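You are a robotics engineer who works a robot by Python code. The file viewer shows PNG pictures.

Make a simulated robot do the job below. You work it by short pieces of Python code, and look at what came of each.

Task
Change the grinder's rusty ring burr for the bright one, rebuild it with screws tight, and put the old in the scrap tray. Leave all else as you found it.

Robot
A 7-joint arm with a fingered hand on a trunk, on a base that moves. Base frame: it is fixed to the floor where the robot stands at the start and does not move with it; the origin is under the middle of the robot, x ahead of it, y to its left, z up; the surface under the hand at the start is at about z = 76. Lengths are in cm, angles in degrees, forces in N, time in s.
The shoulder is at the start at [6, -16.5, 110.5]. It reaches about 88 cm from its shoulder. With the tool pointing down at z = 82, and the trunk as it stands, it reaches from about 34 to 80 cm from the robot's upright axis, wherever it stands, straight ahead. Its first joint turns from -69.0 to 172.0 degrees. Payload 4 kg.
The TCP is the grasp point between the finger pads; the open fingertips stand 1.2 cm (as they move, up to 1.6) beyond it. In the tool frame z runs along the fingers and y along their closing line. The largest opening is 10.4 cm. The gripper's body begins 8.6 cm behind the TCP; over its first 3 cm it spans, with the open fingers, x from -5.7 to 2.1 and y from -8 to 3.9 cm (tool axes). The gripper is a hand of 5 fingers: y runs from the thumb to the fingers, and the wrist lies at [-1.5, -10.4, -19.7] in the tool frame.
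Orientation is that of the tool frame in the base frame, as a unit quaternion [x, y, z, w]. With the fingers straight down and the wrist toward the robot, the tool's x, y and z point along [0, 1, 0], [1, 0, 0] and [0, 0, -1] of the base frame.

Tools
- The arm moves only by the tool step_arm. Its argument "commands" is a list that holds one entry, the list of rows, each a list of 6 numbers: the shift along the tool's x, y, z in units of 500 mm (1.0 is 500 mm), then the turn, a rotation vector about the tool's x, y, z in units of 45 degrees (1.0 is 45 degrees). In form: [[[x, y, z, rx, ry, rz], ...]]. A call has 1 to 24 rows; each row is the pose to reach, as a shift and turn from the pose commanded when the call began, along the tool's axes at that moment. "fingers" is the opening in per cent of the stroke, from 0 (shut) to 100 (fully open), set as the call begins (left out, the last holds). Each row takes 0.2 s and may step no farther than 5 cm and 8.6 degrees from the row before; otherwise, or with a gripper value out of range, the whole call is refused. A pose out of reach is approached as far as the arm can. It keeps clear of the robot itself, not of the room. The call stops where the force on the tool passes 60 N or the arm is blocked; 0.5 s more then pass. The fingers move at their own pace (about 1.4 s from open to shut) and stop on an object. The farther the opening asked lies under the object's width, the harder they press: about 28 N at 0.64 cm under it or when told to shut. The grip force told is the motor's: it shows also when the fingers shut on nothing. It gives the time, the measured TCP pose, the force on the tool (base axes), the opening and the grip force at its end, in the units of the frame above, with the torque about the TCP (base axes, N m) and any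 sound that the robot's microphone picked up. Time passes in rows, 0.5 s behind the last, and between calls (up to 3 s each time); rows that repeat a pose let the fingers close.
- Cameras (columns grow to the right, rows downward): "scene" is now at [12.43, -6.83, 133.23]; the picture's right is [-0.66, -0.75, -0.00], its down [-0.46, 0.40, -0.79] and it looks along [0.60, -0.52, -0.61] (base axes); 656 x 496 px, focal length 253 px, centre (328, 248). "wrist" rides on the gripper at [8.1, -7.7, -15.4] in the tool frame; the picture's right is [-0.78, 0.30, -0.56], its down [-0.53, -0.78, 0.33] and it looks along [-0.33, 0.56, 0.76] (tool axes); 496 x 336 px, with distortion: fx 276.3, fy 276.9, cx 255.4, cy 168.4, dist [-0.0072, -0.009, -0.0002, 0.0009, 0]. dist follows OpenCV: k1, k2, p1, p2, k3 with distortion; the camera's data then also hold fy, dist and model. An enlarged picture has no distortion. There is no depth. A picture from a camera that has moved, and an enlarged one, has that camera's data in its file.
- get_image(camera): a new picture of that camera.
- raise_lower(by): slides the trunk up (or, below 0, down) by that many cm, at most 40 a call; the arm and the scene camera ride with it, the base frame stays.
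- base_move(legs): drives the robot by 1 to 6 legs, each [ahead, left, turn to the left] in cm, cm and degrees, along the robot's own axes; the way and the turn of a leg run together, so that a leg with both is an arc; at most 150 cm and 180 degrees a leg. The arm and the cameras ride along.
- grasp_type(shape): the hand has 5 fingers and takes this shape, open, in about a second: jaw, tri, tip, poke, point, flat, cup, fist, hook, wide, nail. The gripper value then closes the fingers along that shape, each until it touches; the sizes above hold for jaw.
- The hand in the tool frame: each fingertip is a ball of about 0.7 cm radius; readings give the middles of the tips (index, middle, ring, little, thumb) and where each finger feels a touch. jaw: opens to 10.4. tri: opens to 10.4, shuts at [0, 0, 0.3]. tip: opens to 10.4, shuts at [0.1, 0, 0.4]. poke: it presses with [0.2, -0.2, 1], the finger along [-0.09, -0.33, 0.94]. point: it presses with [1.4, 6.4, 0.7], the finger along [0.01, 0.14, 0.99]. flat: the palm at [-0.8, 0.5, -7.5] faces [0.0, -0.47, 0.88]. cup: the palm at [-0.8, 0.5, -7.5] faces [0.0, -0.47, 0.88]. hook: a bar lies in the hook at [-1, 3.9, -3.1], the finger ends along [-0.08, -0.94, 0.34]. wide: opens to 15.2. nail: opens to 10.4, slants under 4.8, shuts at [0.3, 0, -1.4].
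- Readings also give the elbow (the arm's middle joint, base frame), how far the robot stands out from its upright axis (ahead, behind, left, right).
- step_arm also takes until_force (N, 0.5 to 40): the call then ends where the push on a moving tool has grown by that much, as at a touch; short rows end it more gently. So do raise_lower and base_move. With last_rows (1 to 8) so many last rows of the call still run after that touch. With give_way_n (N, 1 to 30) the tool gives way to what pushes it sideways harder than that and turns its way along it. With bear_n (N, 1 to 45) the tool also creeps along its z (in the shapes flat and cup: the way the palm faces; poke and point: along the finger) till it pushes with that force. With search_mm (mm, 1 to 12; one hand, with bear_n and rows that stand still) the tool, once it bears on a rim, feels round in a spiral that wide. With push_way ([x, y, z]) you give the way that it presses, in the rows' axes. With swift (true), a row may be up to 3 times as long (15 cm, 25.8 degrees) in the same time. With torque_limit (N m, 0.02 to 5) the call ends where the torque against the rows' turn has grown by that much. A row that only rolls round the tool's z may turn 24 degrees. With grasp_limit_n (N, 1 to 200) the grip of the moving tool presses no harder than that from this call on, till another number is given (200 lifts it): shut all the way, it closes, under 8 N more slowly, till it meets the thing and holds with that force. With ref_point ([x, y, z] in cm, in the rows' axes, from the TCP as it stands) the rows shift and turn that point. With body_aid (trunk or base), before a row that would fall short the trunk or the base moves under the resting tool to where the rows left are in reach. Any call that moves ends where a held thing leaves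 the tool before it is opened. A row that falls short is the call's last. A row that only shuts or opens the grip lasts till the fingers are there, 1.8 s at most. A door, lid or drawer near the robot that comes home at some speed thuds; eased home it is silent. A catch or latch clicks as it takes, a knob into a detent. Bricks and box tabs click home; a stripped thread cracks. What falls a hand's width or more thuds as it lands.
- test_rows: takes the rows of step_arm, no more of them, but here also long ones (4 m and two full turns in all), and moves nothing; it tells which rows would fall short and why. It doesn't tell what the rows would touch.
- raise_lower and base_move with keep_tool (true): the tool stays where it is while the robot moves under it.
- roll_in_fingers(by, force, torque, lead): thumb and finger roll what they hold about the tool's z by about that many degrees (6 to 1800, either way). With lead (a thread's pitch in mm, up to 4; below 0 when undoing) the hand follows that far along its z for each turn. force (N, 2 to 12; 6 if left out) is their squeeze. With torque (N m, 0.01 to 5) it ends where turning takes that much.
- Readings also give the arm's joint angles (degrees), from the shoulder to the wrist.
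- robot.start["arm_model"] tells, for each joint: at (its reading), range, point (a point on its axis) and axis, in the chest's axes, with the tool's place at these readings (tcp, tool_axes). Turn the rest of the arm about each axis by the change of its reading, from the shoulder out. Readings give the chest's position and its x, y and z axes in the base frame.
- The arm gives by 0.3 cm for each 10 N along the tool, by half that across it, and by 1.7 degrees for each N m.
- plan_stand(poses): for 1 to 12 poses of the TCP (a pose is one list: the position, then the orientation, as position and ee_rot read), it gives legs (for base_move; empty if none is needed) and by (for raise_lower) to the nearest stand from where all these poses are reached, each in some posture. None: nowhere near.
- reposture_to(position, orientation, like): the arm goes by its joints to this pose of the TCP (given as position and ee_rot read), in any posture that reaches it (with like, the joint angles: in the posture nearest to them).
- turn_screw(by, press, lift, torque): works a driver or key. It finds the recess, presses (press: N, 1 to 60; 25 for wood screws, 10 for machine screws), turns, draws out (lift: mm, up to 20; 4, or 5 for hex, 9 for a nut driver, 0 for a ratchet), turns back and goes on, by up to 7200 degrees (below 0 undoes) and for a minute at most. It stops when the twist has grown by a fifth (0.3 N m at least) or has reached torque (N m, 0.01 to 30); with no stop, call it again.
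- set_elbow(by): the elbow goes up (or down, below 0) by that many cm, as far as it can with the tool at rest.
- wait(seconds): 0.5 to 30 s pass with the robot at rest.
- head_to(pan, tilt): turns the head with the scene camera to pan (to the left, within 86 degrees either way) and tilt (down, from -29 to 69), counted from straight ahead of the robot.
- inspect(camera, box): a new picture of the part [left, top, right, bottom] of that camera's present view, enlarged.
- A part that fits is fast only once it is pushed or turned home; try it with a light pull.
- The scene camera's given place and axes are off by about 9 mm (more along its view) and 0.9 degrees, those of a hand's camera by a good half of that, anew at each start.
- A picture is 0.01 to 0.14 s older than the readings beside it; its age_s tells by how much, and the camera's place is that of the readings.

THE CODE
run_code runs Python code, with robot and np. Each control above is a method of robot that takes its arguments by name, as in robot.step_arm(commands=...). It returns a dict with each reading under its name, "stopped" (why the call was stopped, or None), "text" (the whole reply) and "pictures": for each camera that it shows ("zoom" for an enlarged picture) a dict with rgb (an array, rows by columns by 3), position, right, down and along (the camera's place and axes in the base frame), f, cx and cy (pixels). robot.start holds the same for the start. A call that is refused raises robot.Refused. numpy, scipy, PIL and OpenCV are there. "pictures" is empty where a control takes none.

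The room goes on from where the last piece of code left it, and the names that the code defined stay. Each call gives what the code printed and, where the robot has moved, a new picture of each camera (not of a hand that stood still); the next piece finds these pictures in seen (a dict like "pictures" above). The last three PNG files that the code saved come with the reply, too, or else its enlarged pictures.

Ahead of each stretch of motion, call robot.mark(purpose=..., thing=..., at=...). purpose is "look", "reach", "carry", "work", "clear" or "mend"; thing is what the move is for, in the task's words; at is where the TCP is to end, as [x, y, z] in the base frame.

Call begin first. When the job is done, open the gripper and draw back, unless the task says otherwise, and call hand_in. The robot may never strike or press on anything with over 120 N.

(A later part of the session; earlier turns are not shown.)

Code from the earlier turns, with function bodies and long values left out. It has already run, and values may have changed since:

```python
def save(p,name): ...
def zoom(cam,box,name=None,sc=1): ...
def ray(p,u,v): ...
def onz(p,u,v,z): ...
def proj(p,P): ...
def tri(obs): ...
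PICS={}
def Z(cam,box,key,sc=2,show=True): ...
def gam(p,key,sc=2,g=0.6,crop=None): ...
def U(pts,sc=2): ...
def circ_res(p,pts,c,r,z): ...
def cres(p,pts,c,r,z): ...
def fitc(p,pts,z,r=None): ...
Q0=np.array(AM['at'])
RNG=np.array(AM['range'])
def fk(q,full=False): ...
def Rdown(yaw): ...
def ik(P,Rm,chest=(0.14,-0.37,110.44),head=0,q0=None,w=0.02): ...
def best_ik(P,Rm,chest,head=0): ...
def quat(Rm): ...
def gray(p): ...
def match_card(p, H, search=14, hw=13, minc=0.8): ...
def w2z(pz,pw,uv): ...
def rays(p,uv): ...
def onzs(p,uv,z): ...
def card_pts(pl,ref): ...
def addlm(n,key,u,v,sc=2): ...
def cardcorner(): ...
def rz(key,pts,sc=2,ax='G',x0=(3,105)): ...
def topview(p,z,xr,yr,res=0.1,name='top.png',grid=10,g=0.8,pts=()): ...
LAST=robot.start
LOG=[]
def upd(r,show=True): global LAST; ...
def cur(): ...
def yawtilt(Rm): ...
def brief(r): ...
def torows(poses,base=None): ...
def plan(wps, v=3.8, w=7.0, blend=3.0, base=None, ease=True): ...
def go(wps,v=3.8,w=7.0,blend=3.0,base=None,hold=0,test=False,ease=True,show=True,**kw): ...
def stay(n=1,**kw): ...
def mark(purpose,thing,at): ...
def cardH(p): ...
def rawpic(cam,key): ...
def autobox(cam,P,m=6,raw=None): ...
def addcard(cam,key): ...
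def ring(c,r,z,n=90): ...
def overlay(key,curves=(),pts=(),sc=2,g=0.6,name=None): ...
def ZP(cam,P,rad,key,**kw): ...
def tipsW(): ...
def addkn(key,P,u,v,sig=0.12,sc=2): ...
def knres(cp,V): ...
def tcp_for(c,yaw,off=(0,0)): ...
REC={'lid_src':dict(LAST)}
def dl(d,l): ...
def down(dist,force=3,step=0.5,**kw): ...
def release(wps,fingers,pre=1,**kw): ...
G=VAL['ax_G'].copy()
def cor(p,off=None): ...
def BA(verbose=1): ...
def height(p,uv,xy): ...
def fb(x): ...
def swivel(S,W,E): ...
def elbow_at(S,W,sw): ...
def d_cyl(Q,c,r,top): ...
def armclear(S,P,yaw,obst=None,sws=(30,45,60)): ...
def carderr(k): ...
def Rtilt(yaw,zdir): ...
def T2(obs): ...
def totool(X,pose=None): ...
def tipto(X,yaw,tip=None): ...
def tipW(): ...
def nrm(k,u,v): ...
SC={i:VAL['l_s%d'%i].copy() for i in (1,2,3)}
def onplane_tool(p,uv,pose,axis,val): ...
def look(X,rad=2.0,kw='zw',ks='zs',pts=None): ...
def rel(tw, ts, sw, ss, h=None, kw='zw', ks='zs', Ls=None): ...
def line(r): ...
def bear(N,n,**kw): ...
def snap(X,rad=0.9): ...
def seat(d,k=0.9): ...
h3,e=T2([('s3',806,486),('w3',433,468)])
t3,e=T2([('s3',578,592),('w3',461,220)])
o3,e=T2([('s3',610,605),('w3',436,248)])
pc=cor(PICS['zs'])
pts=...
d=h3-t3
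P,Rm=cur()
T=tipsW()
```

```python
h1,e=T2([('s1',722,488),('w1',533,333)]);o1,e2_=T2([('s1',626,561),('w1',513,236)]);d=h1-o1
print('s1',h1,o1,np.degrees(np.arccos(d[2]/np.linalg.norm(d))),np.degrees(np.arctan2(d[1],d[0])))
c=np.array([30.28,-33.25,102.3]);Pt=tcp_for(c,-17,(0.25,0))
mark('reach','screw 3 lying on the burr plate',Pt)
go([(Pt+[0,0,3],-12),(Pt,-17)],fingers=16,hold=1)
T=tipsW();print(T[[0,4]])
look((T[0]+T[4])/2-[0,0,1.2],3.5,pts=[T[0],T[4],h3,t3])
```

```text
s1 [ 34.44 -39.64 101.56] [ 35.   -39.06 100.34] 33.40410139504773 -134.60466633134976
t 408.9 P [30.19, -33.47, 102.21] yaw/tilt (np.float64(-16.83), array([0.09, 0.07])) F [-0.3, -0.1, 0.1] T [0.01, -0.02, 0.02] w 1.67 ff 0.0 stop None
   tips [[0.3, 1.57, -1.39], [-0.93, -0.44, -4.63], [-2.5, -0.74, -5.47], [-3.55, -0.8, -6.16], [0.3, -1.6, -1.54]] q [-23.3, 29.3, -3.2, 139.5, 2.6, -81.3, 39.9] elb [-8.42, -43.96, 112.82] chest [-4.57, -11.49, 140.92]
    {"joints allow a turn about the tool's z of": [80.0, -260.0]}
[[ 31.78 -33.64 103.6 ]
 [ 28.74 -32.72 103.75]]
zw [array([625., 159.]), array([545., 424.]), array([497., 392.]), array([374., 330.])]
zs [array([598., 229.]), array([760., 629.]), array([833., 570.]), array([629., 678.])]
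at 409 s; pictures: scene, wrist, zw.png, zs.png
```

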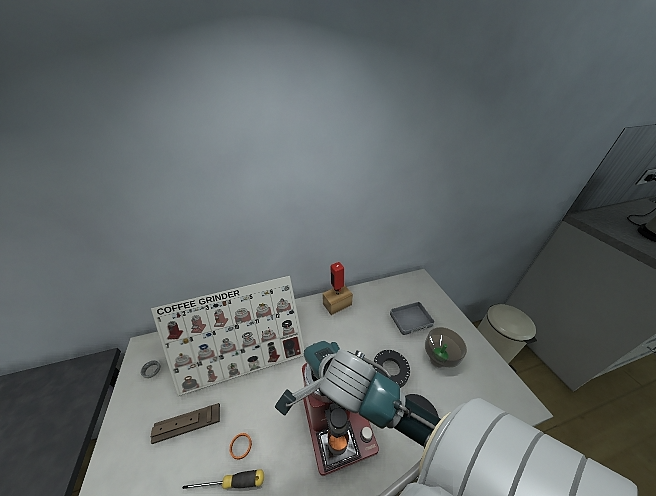

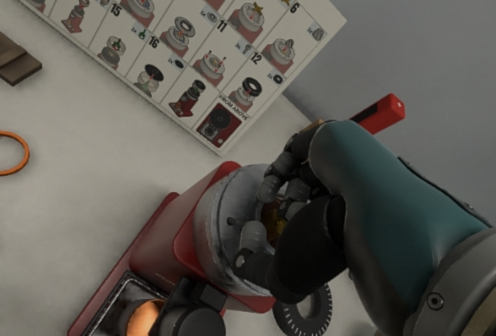

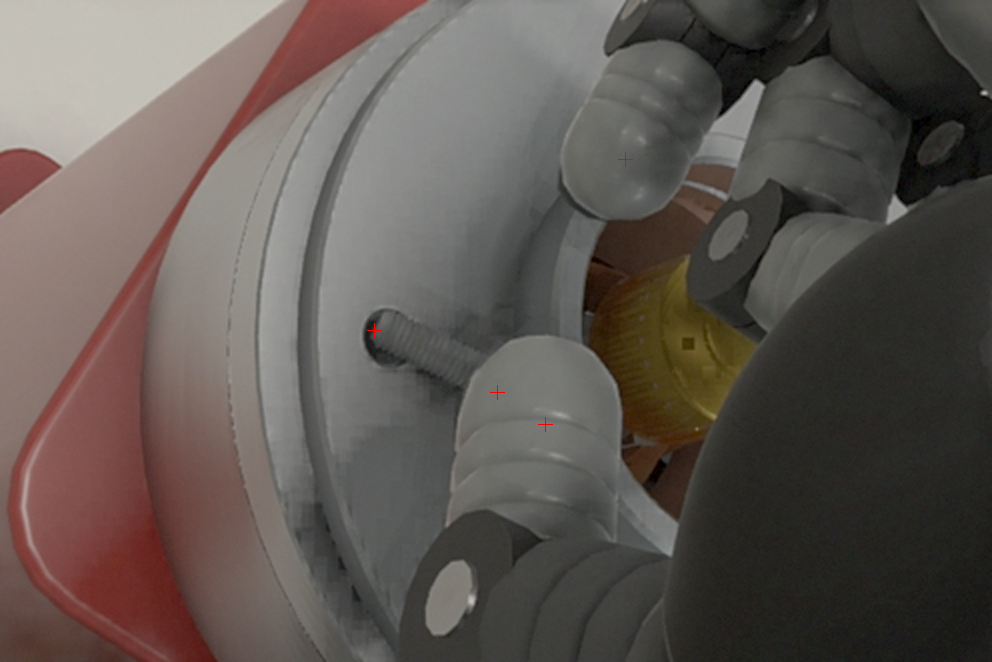

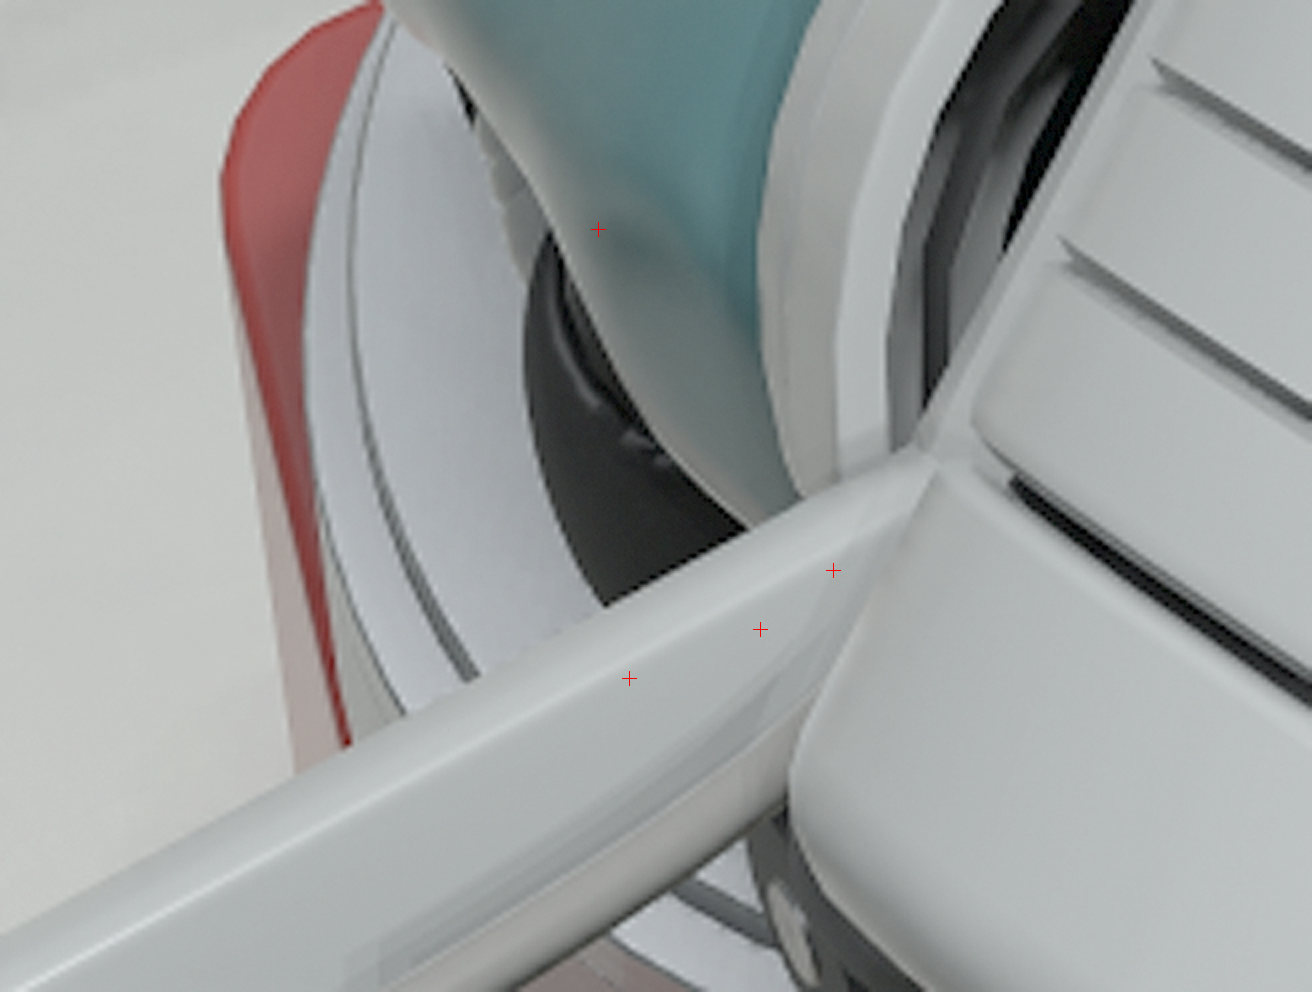

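```python
pw=cor(PICS['zw'])
print(onzs(pw,U([(390,338)]),99.8),onzs(pw,U([(390,338)]),100.0),onzs(pw,U([(382,326),(465,366)]),100.1))
P,Rm=cur()
mark('reach','screw 3 lying on the burr plate',P-[0,0,2.9])
ps=[(P-[0,0,z],Rm) for z in (0.9,1.7,2.2,2.5,2.8,3.1,3.4,3.7)]
upd(robot.step_arm(commands=[torows(ps)],until_force=2.5))
T=tipsW();print(T[[0,4]])
ZP('wrist',np.array([30.3,-33.3,100.3]),2.6,'zw');overlay('zw',pts=[T[0],T[4],h3,t3])
```

```text
[[ 30.42 -32.99  99.8 ]] [[ 30.36 -32.89 100.  ]] [[ 30.45 -32.72 100.1 ]
 [ 30.19 -33.88 100.1 ]]
t 411.2 P [30.19, -33.57, 99.34] yaw/tilt (np.float64(-16.83), array([ 0.16, -0.02])) F [-1.0, -0.2, 1.5] T [0.02, -0.02, -0.03] w 1.7 ff 0.0 stop stopped in row 7: the force on the tool changed by as much as was asked; the commanded pose now lies on the row's line, as far along as the tool got
   tips [[0.28, 1.54, -1.39], [-0.93, -0.44, -4.63], [-2.5, -0.74, -5.47], [-3.55, -0.8, -6.16], [0.23, -1.77, -1.46]] q [-25.1, 28.1, -4.3, 135.5, 0.3, -75.7, 40.1] elb [-9.38, -43.63, 112.49] chest [-4.59, -11.47, 140.92]
    {'touch': [[0.57, 1.38, -0.68], None, None, None, None], "joints allow a turn about the tool's z of": [80.0, -260.0], 'stopped in row 7': "the force on the tool changed by as much as was asked; the commanded pose now lies on the row's line, as far along as the tool got"}
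[[ 31.74 -33.75 100.73]
 [ 28.56 -32.84 100.8 ]]
at 411 s; pictures: scene, wrist, zw.png
```

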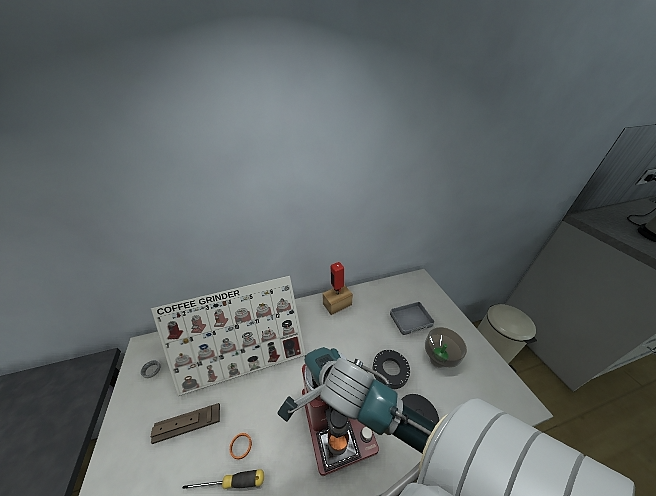

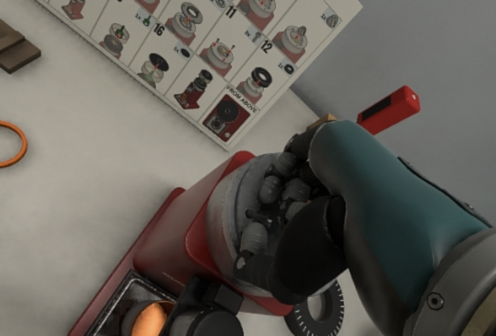

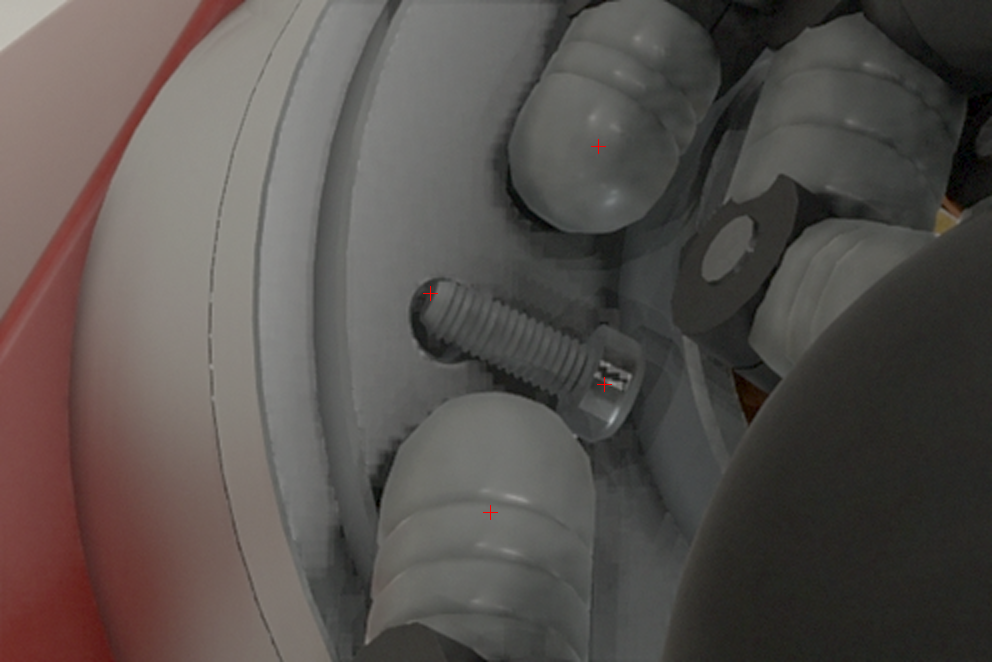

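```python
P,Rm=cur()
mark('work','pinch screw 3',P)
upd(robot.step_arm(commands=[[[0]*6]*5],fingers=0,grasp_limit_n=5,bear_n=3))
T=tipsW();print(T[[0,4]])
ZP('wrist',np.array([30.3,-33.3,100.3]),2.6,'zw');overlay('zw',pts=[T[0],T[4]])
```

```text
t 413.3 P [30.2, -33.52, 99.36] yaw/tilt (np.float64(-16.83), array([0.18, 0.14])) F [1.5, 0.1, 3.0] T [-0.01, -0.01, -0.01] w 0.02 ff 5.1 stop None
   tips [[0.44, 0.5, -1.33], [-0.94, -0.3, -5.52], [-2.49, -0.71, -6.22], [-3.62, -0.73, -6.72], [0.29, -0.89, -1.48]] q [-25.1, 28.1, -4.3, 135.5, 0.2, -75.6, 40.1] elb [-9.38, -43.63, 112.49] chest [-4.6, -11.47, 140.92]
    {'mean force': [0.33, -0.18, 2.64], 'touch': [[0.41, 0.13, -0.82], None, None, None, [0.19, -0.43, -0.95]], "joints allow a turn about the tool's z of": [90.0, -260.0]}
[[ 30.8  -33.25 100.69]
 [ 29.43 -32.99 100.84]]
at 413 s; pictures: scene, wrist, zw.png
```

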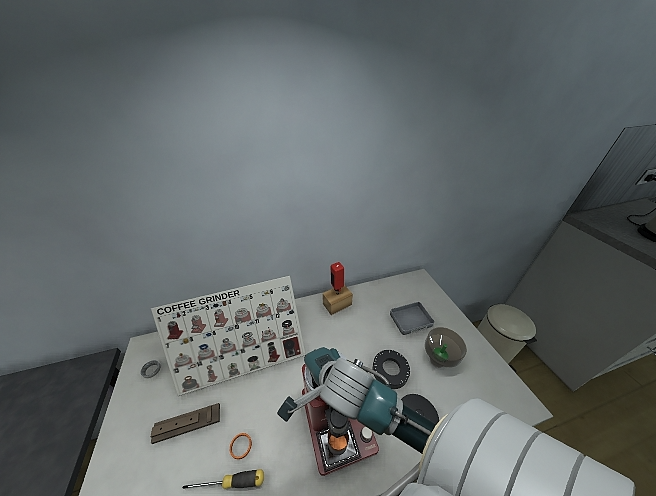

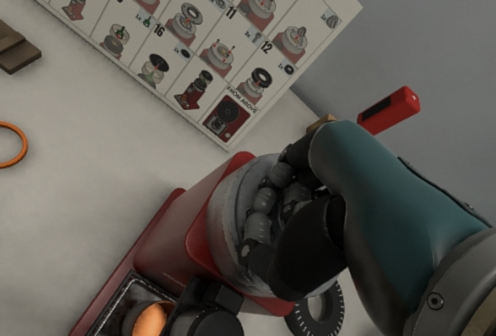

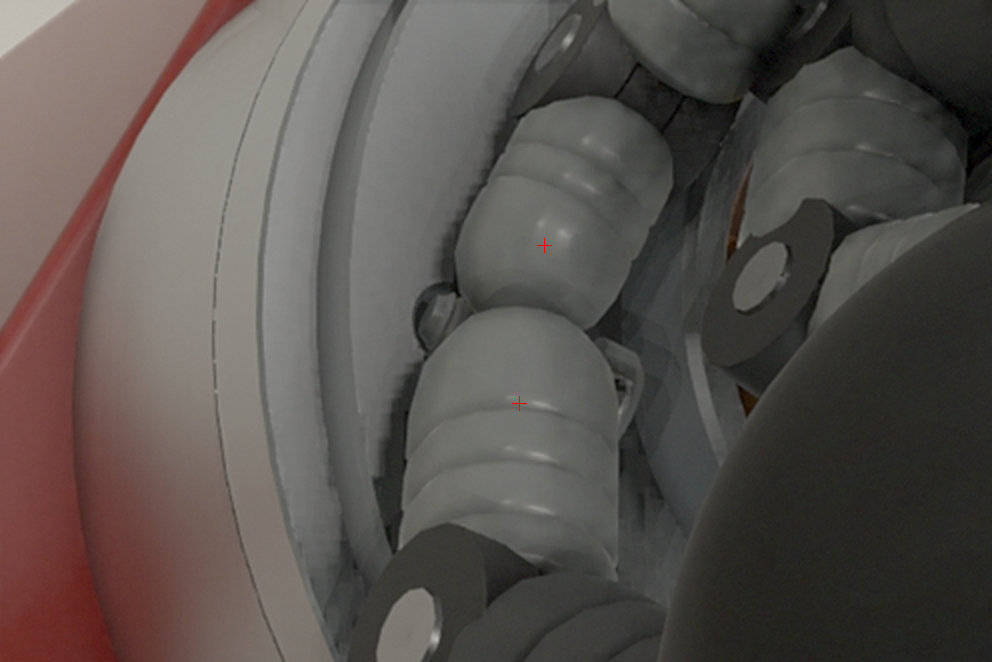

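```python
P,Rm=cur()
mark('carry','screw 3',P+[0,0,2.0])
upd(robot.step_arm(commands=[torows([(P+[0,0,z],Rm) for z in (0.5,1.2,2.0)])]))
T=tipsW();print(T[[0,4]])
ZP('wrist',np.array([30.3,-33.3,101.3]),3,'zw');overlay('zw',pts=[T[0],T[4]])
```

```text
t 414.3 P [30.23, -33.45, 101.34] yaw/tilt (np.float64(-16.83), array([ 0.16, -0.02])) F [0.6, 0.3, -0.1] T [-0.01, 0.03, -0.02] w 0.02 ff 5.1 stop None
   tips [[0.44, 0.5, -1.33], [-0.85, -0.21, -5.64], [-2.52, -0.54, -6.34], [-3.58, -0.62, -6.85], [0.29, -0.89, -1.48]] q [-23.9, 28.5, -3.7, 138.4, 1.6, -79.7, 39.7] elb [-8.75, -43.52, 112.67] chest [-4.57, -11.49, 140.92]
    {'touch': [[0.17, -0.04, -0.84], None, None, None, [0.22, -0.42, -1.04]], "joints allow a turn about the tool's z of": [80.0, -260.0]}
[[ 30.83 -33.17 102.67]
 [ 29.46 -32.91 102.82]]
at 414 s; pictures: scene, wrist, zw.png
```

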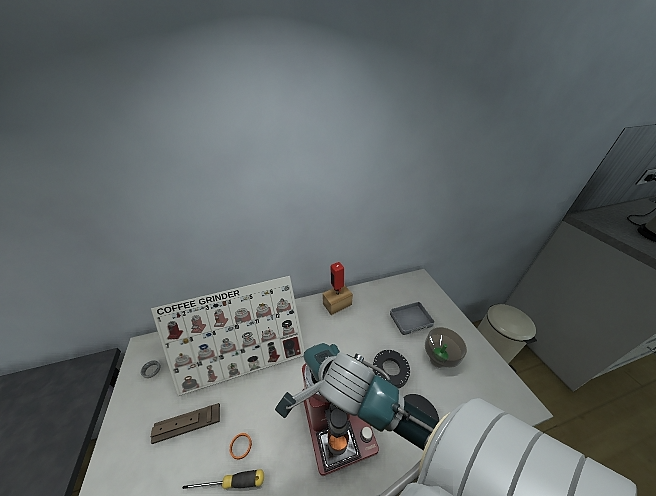

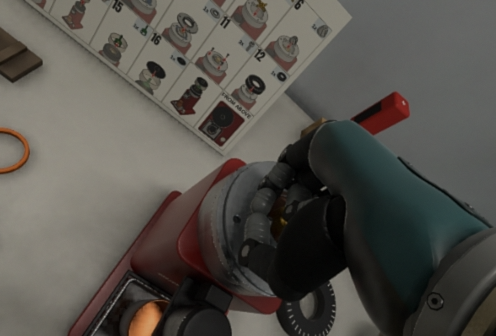

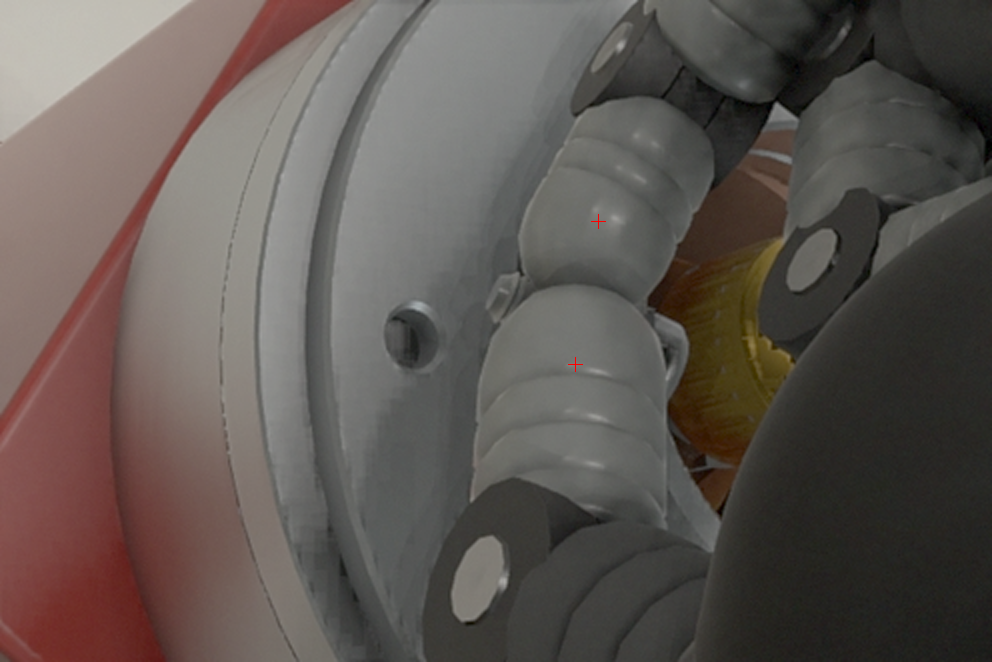

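```python
P,Rm=cur()
dst=np.array([42,-61,75.35])
w=[([35,-33,104],-17),([41,-43,103],-17),([42,-59,93],-17),(dst+[0,0,1.6],-17)]
r=go(w,test=True,v=3.8,blend=4)
if 'every row' in r['text']:
    mark('carry','screw 3',dst)
    go(w,v=3.8,blend=4)
    down(2.4,force=2,step=0.4)
    T=tipsW();print(T[[0,4]])
    ZP('wrist',(T[0]+T[4])/2,3,'zw');overlay('zw',pts=[T[0],T[4]])
```

```text
16 rows: every row is in reach
fingertips at the last pose, as now bent (base frame): [[42.4, -60.9, 78.3], [41.5, -61.9, 82.6], [40.6, -63.4, 83.2], [40.3, -64.4, 83.8], [41.2, -60.6, 78.4]]
t 418.3 P [41.91, -61.07, 77.0] yaw/tilt (np.float64(-17.09), array([-0.07,  0.09])) F [0.4, -0.4, -0.8] T [0.01, -0.02, 0.05] w 0.02 ff 4.9 stop None
   tips [[0.34, 0.39, -1.28], [-0.85, -0.21, -5.64], [-2.57, -0.51, -6.38], [-3.71, -0.56, -6.88], [0.27, -0.99, -1.46]] q [6.8, 34.6, -1.8, 48.1, 49.5, -25.2, -13.9] elb [6.84, -46.8, 113.38] chest [-4.32, -11.6, 141.01]
    {'touch': [[0.25, -0.12, -0.9], None, None, None, [0.21, -0.48, -1.01]], "joints allow a turn about the tool's z of": [90.0, 0.0]}
t 420.0 P [41.8, -61.24, 75.45] yaw/tilt (np.float64(-17.25), array([-0.07,  0.09])) F [-0.4, 0.4, -0.2] T [-0.01, 0.0, 0.0] w 0.02 ff 5.4 stop stopped in row 6: the force on the tool changed by as much as was asked; the commanded pose now lies on the row's line, as far along as the tool got
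   tips [[0.37, 0.41, -1.39], [-0.85, -0.21, -5.64], [-2.57, -0.51, -6.38], [-3.71, -0.56, -6.88], [0.27, -0.99, -1.46]] q [9.8, 33.7, -3.5, 41.6, 55.2, -22.4, -20.9] elb [8.14, -46.58, 113.38] chest [-4.32, -11.6, 141.0]
    {'touch': [[0.29, -0.21, -0.84], None, None, None, [0.19, -0.43, -0.96]], "joints allow a turn about the tool's z of": [0.0, 0.0], 'stopped in row 6': "the force on the tool changed by as much as was asked; the commanded pose now lies on the row's line, as far along as the tool got"}
[[ 42.3  -61.01  76.84]
 [ 40.94 -60.69  76.91]]
at 420 s; pictures: scene, wrist, zw.png
```

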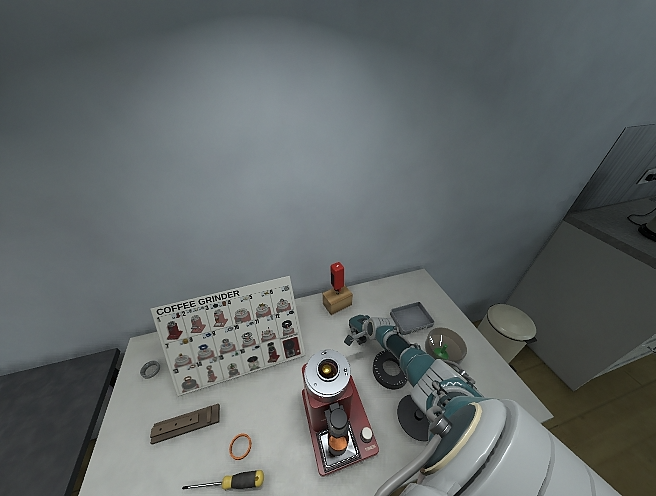

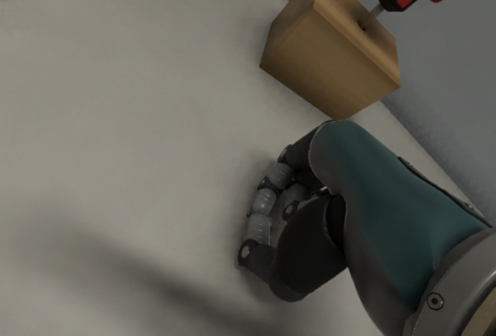

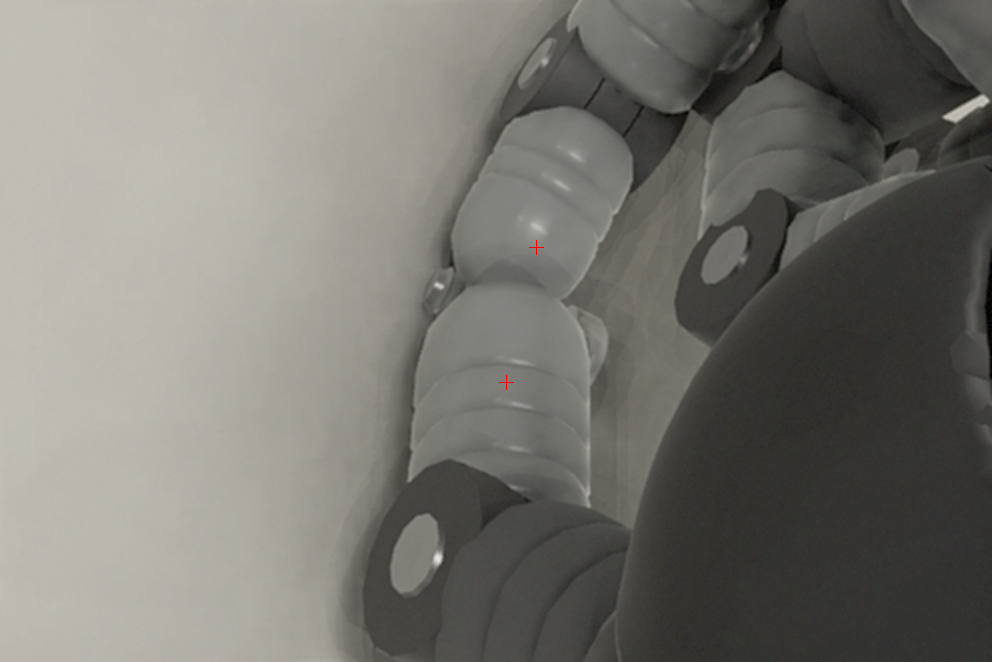

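```python
REC['s3_dst']=LAST
P,Rm=cur()
mark('clear','screw 3',P+[0,0,6])
release([(P+[0,0,6],Rm)],fingers=20,pre=3,v=3)
ZP('wrist',np.array([41.6,-60.9,76.3]),3,'zw');overlay('zw')
ZP('scene',np.array([31.0,-37.5,100.3]),6.5,'zs');overlay('zs',curves=[ring([31.0,-37.45],5.6,100.0),ring([31.0,-37.45],2.9,101.0),ring([31.0,-37.45],2.9,100.0)])
```

```text
t 422.6 P [41.83, -61.11, 81.48] yaw/tilt (np.float64(-17.25), array([-0.07,  0.09])) F [1.5, 0.3, 0.1] T [0.0, -0.01, 0.03] w 2.12 ff 0.0 stop None
   tips [[0.31, 1.76, -1.33], [-0.84, -0.48, -4.78], [-2.5, -0.76, -5.54], [-3.63, -0.9, -6.24], [0.38, -1.96, -1.47]] q [1.0, 37.3, 1.6, 61.5, 42.2, -32.5, -3.2] elb [3.82, -48.16, 114.02] chest [-4.35, -11.61, 141.01]
    {"joints allow a turn about the tool's z of": [110.0, -50.0]}
at 423 s; pictures: scene, wrist, zw.png, zs.png
```

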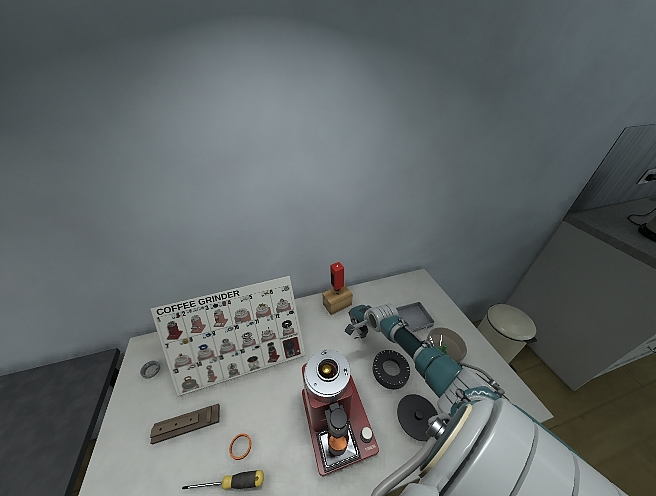

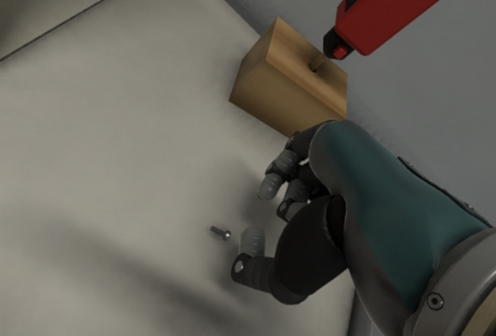

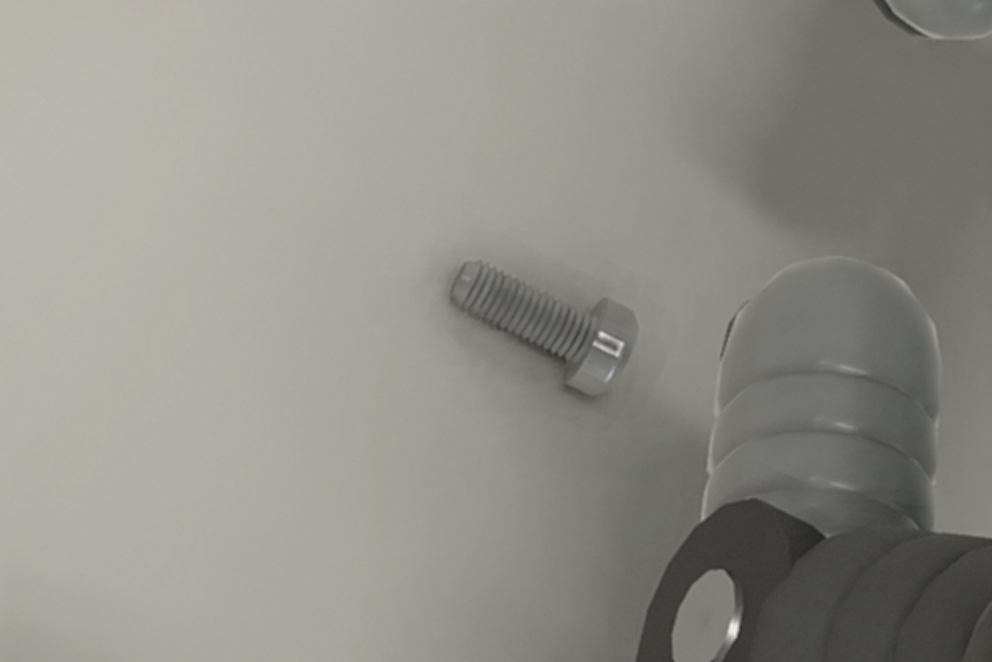

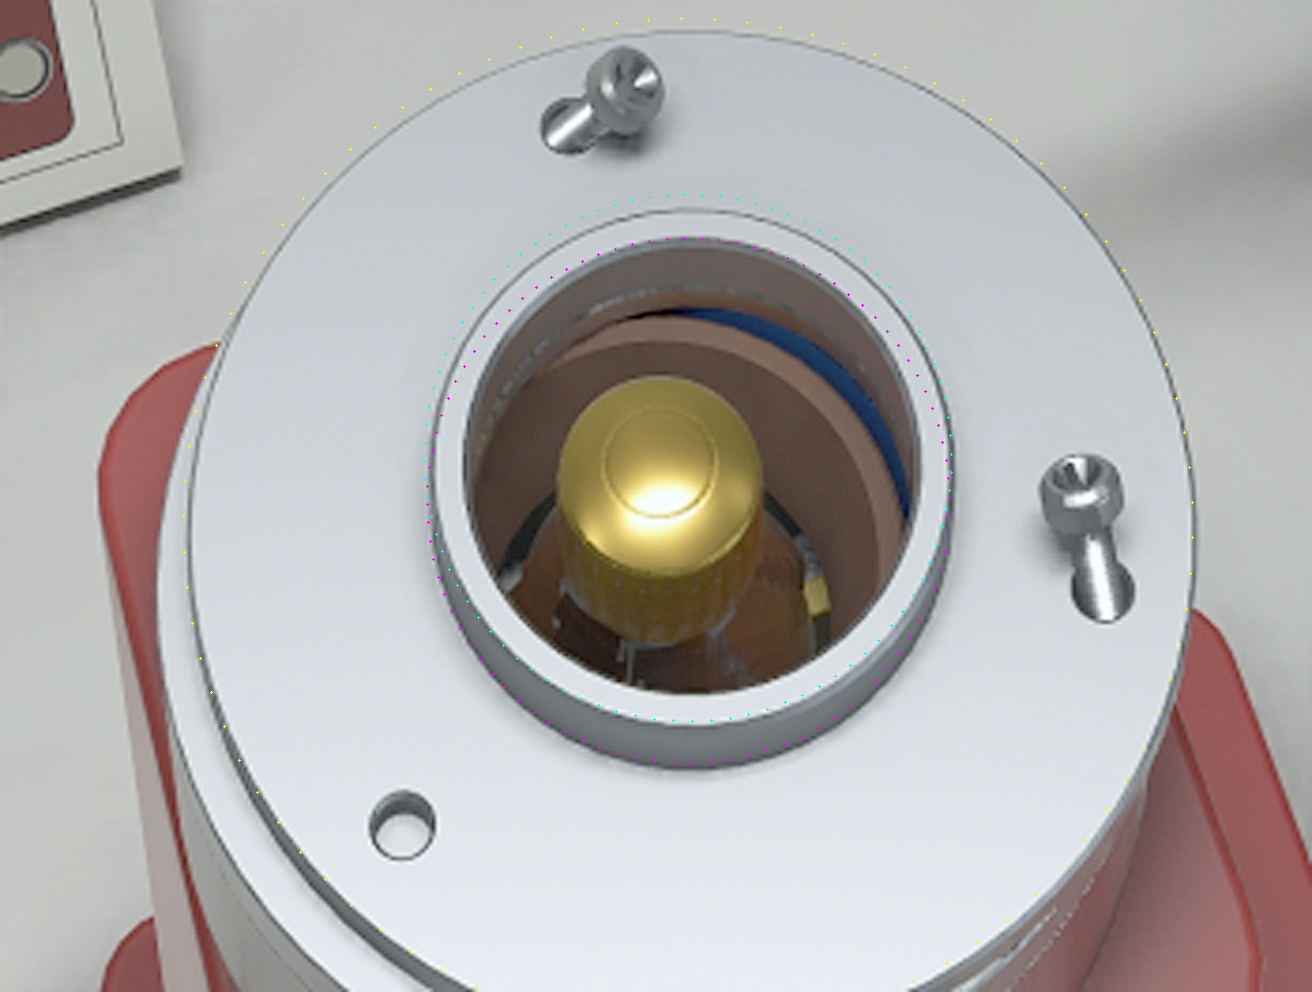

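```python
for r in LOG:
    if 390<r.get('clock',0)<403:
        print(r['clock'],r['position'],'F',r['contact_force'],r.get('mean force'),'w',r['gripper_width'],'ff',r['finger_force'],'\n   tips',[r['fingertips'][i] for i in (0,1,4)],'touch',r.get('touch'))
pc=cor(PICS['zs'])
print('plate',fitc(pc,U([(190,520),(196,420),(240,300),(345,160),(480,72),(600,38),(700,31),(850,60),(1000,140),(1120,270),(1180,410),(1196,530),(1170,690),(1100,820),(1000,935),(215,690),(330,865)]),100.0))
print('boss',fitc(pc,U([(432,465),(470,335),(560,247),(690,209),(820,243),(915,335),(952,465),(920,595),(830,688),(695,725),(560,690),(468,595)]),101.0))
print('holes',onzs(pc,U([(571,126),(1103,590),(402,825)]),100.0))
print('nut',fitc(pc,U([(607,462),(660,410),(714,462),(660,517)]),101.0))
pw=cor(PICS['zw']);s3h=onzs(pw,U([(600,345)]),76.46)[0];s3t=onzs(pw,U([(460,283)]),76.25)[0];print('s3',s3h,s3t)
```

```text
391.9 [30.93, -37.02, 105.08] F [0.5, 0.1, -0.2] None w 7.44 ff 0.1 
   tips [[0.52, 4.55, 0.35], [-1.15, 4.39, 0.34], [0.02, -4.59, 0.27]] touch None
392.8 [30.93, -37.03, 105.08] F [0.4, 0.5, 0.0] None w 10.38 ff 0.1 
   tips [[0.93, 5.86, 0.24], [-0.86, 5.88, 0.46], [-0.04, -5.94, 0.23]] touch None
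394.2 [31.06, -37.04, 102.15] F [0.1, -0.4, -0.2] None w 7.51 ff 0.7 
   tips [[0.99, 4.26, 0.4], [-0.97, 4.31, 0.3], [0.12, -4.53, 0.27]] touch None
395.5 [30.88, -36.96, 101.27] F [-0.1, 0.3, 2.7] None w 7.11 ff 0.0 
   tips [[0.9, 4.45, 0.41], [-0.97, 4.31, 0.3], [0.12, -4.53, 0.27]] touch [None, [-1.06, 4.31, 1.24], None, None, None]
397.9 [30.96, -37.02, 101.32] F [-0.5, 0.0, 3.4] [-0.2, 0.29, 2.63] w 4.82 ff 18.4 
   tips [[0.92, 3.26, 0.4], [-0.85, 3.1, 0.27], [0.22, -3.38, 0.33]] touch [[0.84, 2.82, 0.36], [-0.81, 2.71, 0.3], None, None, [0.06, -2.99, 0.35]]
399.6 [30.88, -37.06, 102.2] F [0.0, 0.0, -1.2] None w 4.2 ff 18.4 
   tips [[0.96, 2.76, 0.44], [-0.87, 2.88, 0.39], [0.0, -2.97, 0.24]] touch [[0.82, 2.62, 0.38], [-0.56, 2.79, 0.9], None, None, [-0.04, -2.8, 0.29]]
400.9 [30.88, -37.06, 102.18] F [0.4, 0.4, -0.8] [-0.1, -0.05, -1.44] w 4.26 ff 8.4 
   tips [[0.96, 2.76, 0.44], [-0.87, 2.88, 0.39], [0.13, -3.1, 0.36]] touch [[0.78, 2.68, 0.36], [-0.72, 2.73, 0.8], None, None, [0.0, -2.94, 0.38]]
402.3 [31.06, -36.97, 103.78] F [0.2, 0.2, 0.1] None w 1.83 ff 0.0 
   tips [[0.88, 1.73, 0.54], [-0.98, 1.66, 0.35], [-0.08, -1.84, 0.35]] touch None
plate (array([ 30.92, -37.42,   5.56]), np.float64(0.05074608778161548))
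boss (array([ 30.87, -37.41,   2.84]), np.float64(0.01063434781622497))
holes [[ 35.12 -39.2  100.  ]
 [ 27.21 -40.19 100.  ]
 [ 30.31 -32.84 100.  ]]
nut (array([ 31.07, -37.11,   0.59]), np.float64(0.0001816162141818018))
s3 [ 41.44 -61.71  76.46] [ 41.83 -60.27  76.25]
at 423 s; pictures: none, as the robot has not moved
```

```python
PC=np.array([30.92,-37.42])
Pt=tcp_for([*PC,102.6],90,(0.05,-0.07))
w=[([42,-59,98],5),([35,-44,106.5],60),(Pt+[0,0,2.0],90),(Pt,90)]
r=go(w,test=True,v=4,w=7.5,blend=4)
if 'every row' in r['text']:
    mark('reach','burr plate',Pt)
    upd(robot.grasp_type(shape='tri'),False)
    go(w,v=4,w=7.5,blend=4,fingers=66,grasp_limit_n=7)
    T=tipsW();print(T[[0,1,4]])
    for c,k in (('wrist','zw'),('scene','zs')):
        ZP(c,np.array([*PC,100.6]),6.5,k);overlay(k,curves=[ring(PC,5.6,100.0),ring(PC,2.85,101.0)],pts=list(T[[0,1,4]]))
```

```text
18 rows: every row is in reach
fingertips at the last pose, as now bent (base frame): [[30.7, -35.5, 103.9], [31.8, -37.7, 107.3], [33.5, -38.0, 108.0], [34.6, -38.1, 108.7], [30.7, -39.2, 104.0]]
t 427.7 P [30.75, -37.4, 102.6] yaw/tilt (np.float64(90.0), array([-0.11, -0.23])) F [0.3, -0.1, 0.5] T [0.03, 0.01, 0.0] w 6.83 ff 0.1 stop None
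   tips [[0.84, 4.07, 0.44], [-0.84, 4.27, 0.39], [-2.5, -0.76, -5.54], [-3.59, -0.88, -6.15], [0.02, -4.24, 0.3]] q [-5.6, 61.7, -7.4, 110.6, 93.7, -76.1, -73.4] elb [1.65, -57.58, 124.44] chest [-4.36, -11.61, 141.01]
    {"joints allow a turn about the tool's z of": [190.0, -150.0]}
[[ 29.91 -33.33 102.15]
 [ 31.59 -33.13 102.19]
 [ 30.73 -41.64 102.32]]
at 428 s; pictures: scene, wrist, zw.png, zs.png
```

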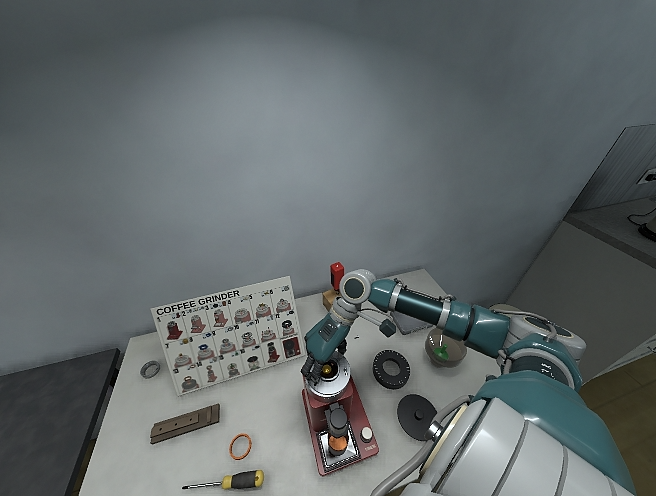

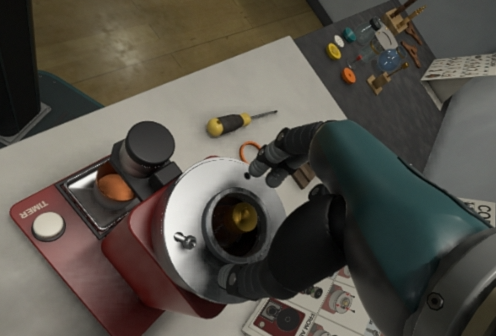

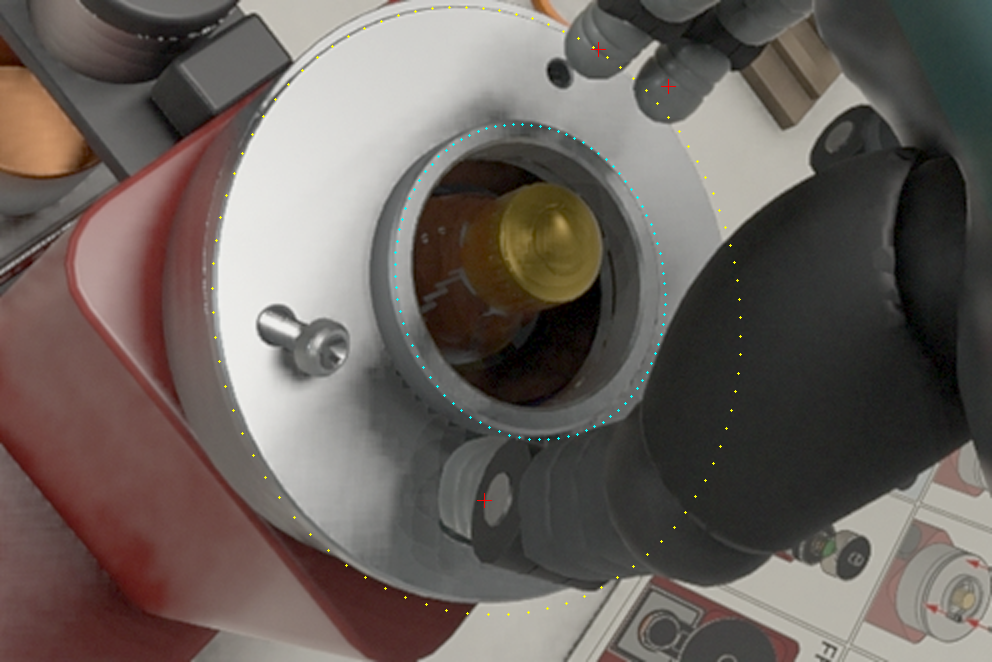

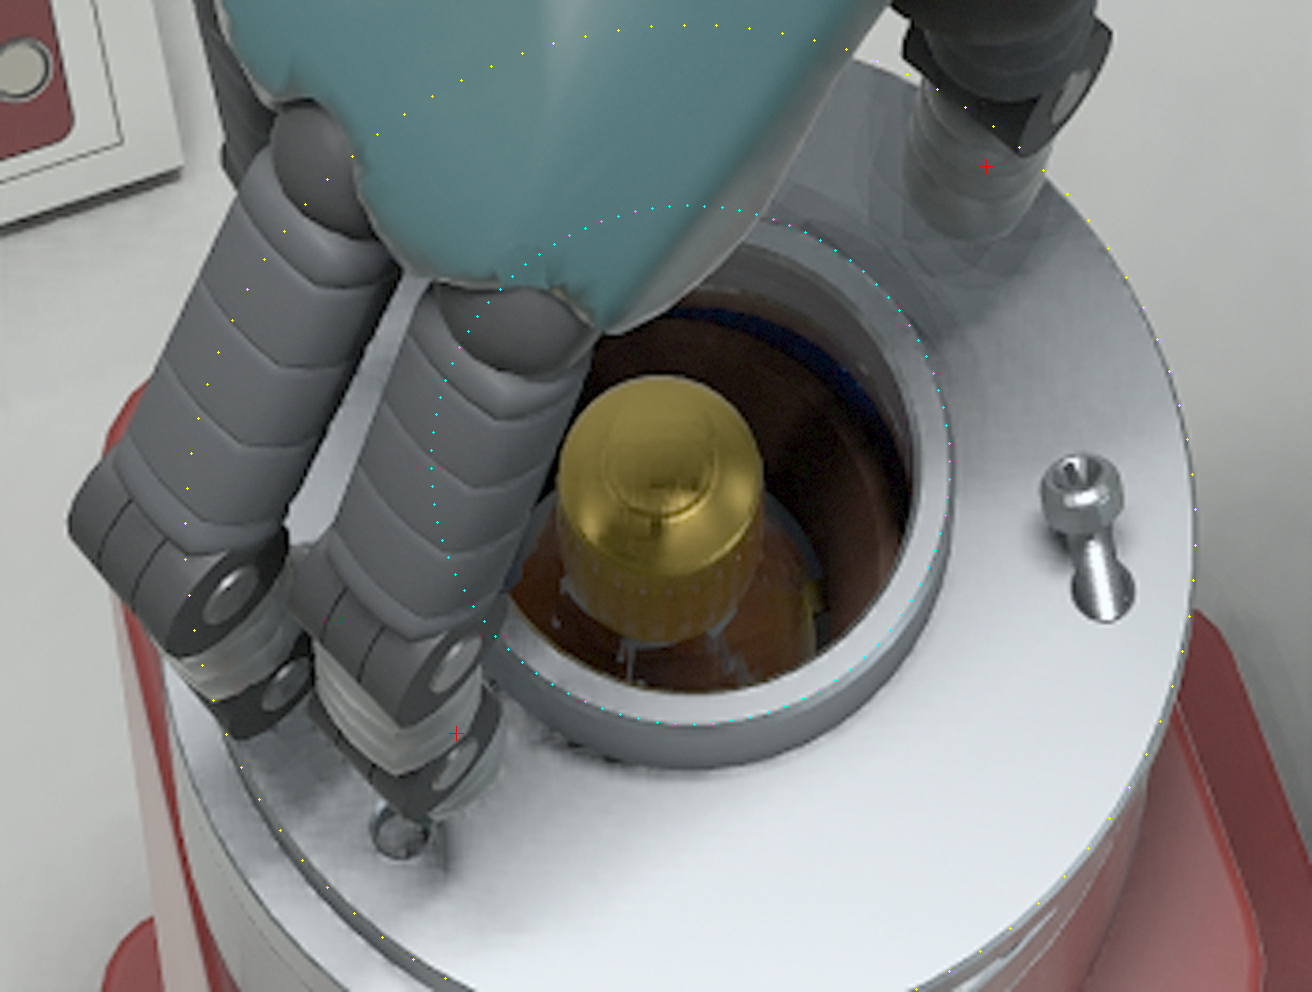

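```python
P,Rm=cur()
ps=[(np.array([30.92,-37.37,z]),Rm) for z in (102.0,101.6,101.35,101.15,100.95)]
upd(robot.step_arm(commands=[torows(ps)],until_force=3))
mark('work','grip the burr plate by its boss',cur()[0])
upd(robot.step_arm(commands=[[[0]*6]*5],fingers=0,grasp_limit_n=7,bear_n=4))
T=tipsW();print(T[[0,1,4]])
for c,k in (('wrist','zw'),('scene','zs')):
    ZP(c,np.array([*PC,100.6]),6.5,k);overlay(k,curves=[ring(PC,5.6,100.0),ring(PC,2.85,101.0)],pts=list(T[[0,1,4]]))
```

```text
t 429.4 P [31.25, -37.15, 101.24] yaw/tilt (np.float64(90.0), array([ 0.  , -0.11])) F [0.1, 0.0, 1.6] T [0.05, -0.03, 0.02] w 6.84 ff 0.1 stop stopped in row 5: the force on the tool changed by as much as was asked; the commanded pose now lies on the row's line, as far along as the tool got
   tips [[0.84, 4.07, 0.44], [-0.79, 4.14, 0.41], [-2.5, -0.76, -5.54], [-3.59, -0.88, -6.15], [0.02, -4.24, 0.3]] q [-4.5, 60.2, -9.0, 108.7, 92.6, -75.8, -74.7] elb [2.16, -56.79, 123.63] chest [-4.36, -11.58, 140.95]
    {'touch': [None, [-1.2, 4.24, 1.21], None, None, None], "joints allow a turn about the tool's z of": [190.0, -140.0], 'stopped in row 5': "the force on the tool changed by as much as was asked; the commanded pose now lies on the row's line, as far along as the tool got"}
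t 431.6 P [31.14, -37.25, 101.17] yaw/tilt (np.float64(90.11), array([0., 0.])) F [-0.4, 1.8, 3.4] T [0.03, 0.0, 0.01] w 4.72 ff 6.7 stop None
   tips [[0.95, 2.9, 0.3], [-0.91, 2.62, 0.24], [-2.54, -0.72, -6.36], [-3.61, -0.76, -6.83], [-0.04, -3.37, 0.29]] q [-4.5, 60.1, -9.1, 108.4, 92.7, -75.8, -75.0] elb [2.16, -56.79, 123.63] chest [-4.37, -11.53, 140.95]
    {'mean force': [-0.23, 1.17, 3.87], 'touch': [[0.88, 2.65, 0.52], [-0.97, 2.54, 0.65], None, None, [0.08, -3.22, 0.43]], "joints allow a turn about the tool's z of": [200.0, -140.0]}
[[ 30.18 -34.35 100.87]
 [ 32.04 -34.63 100.93]
 [ 31.19 -40.62 100.88]]
at 432 s; pictures: scene, wrist, zw.png, zs.png
```

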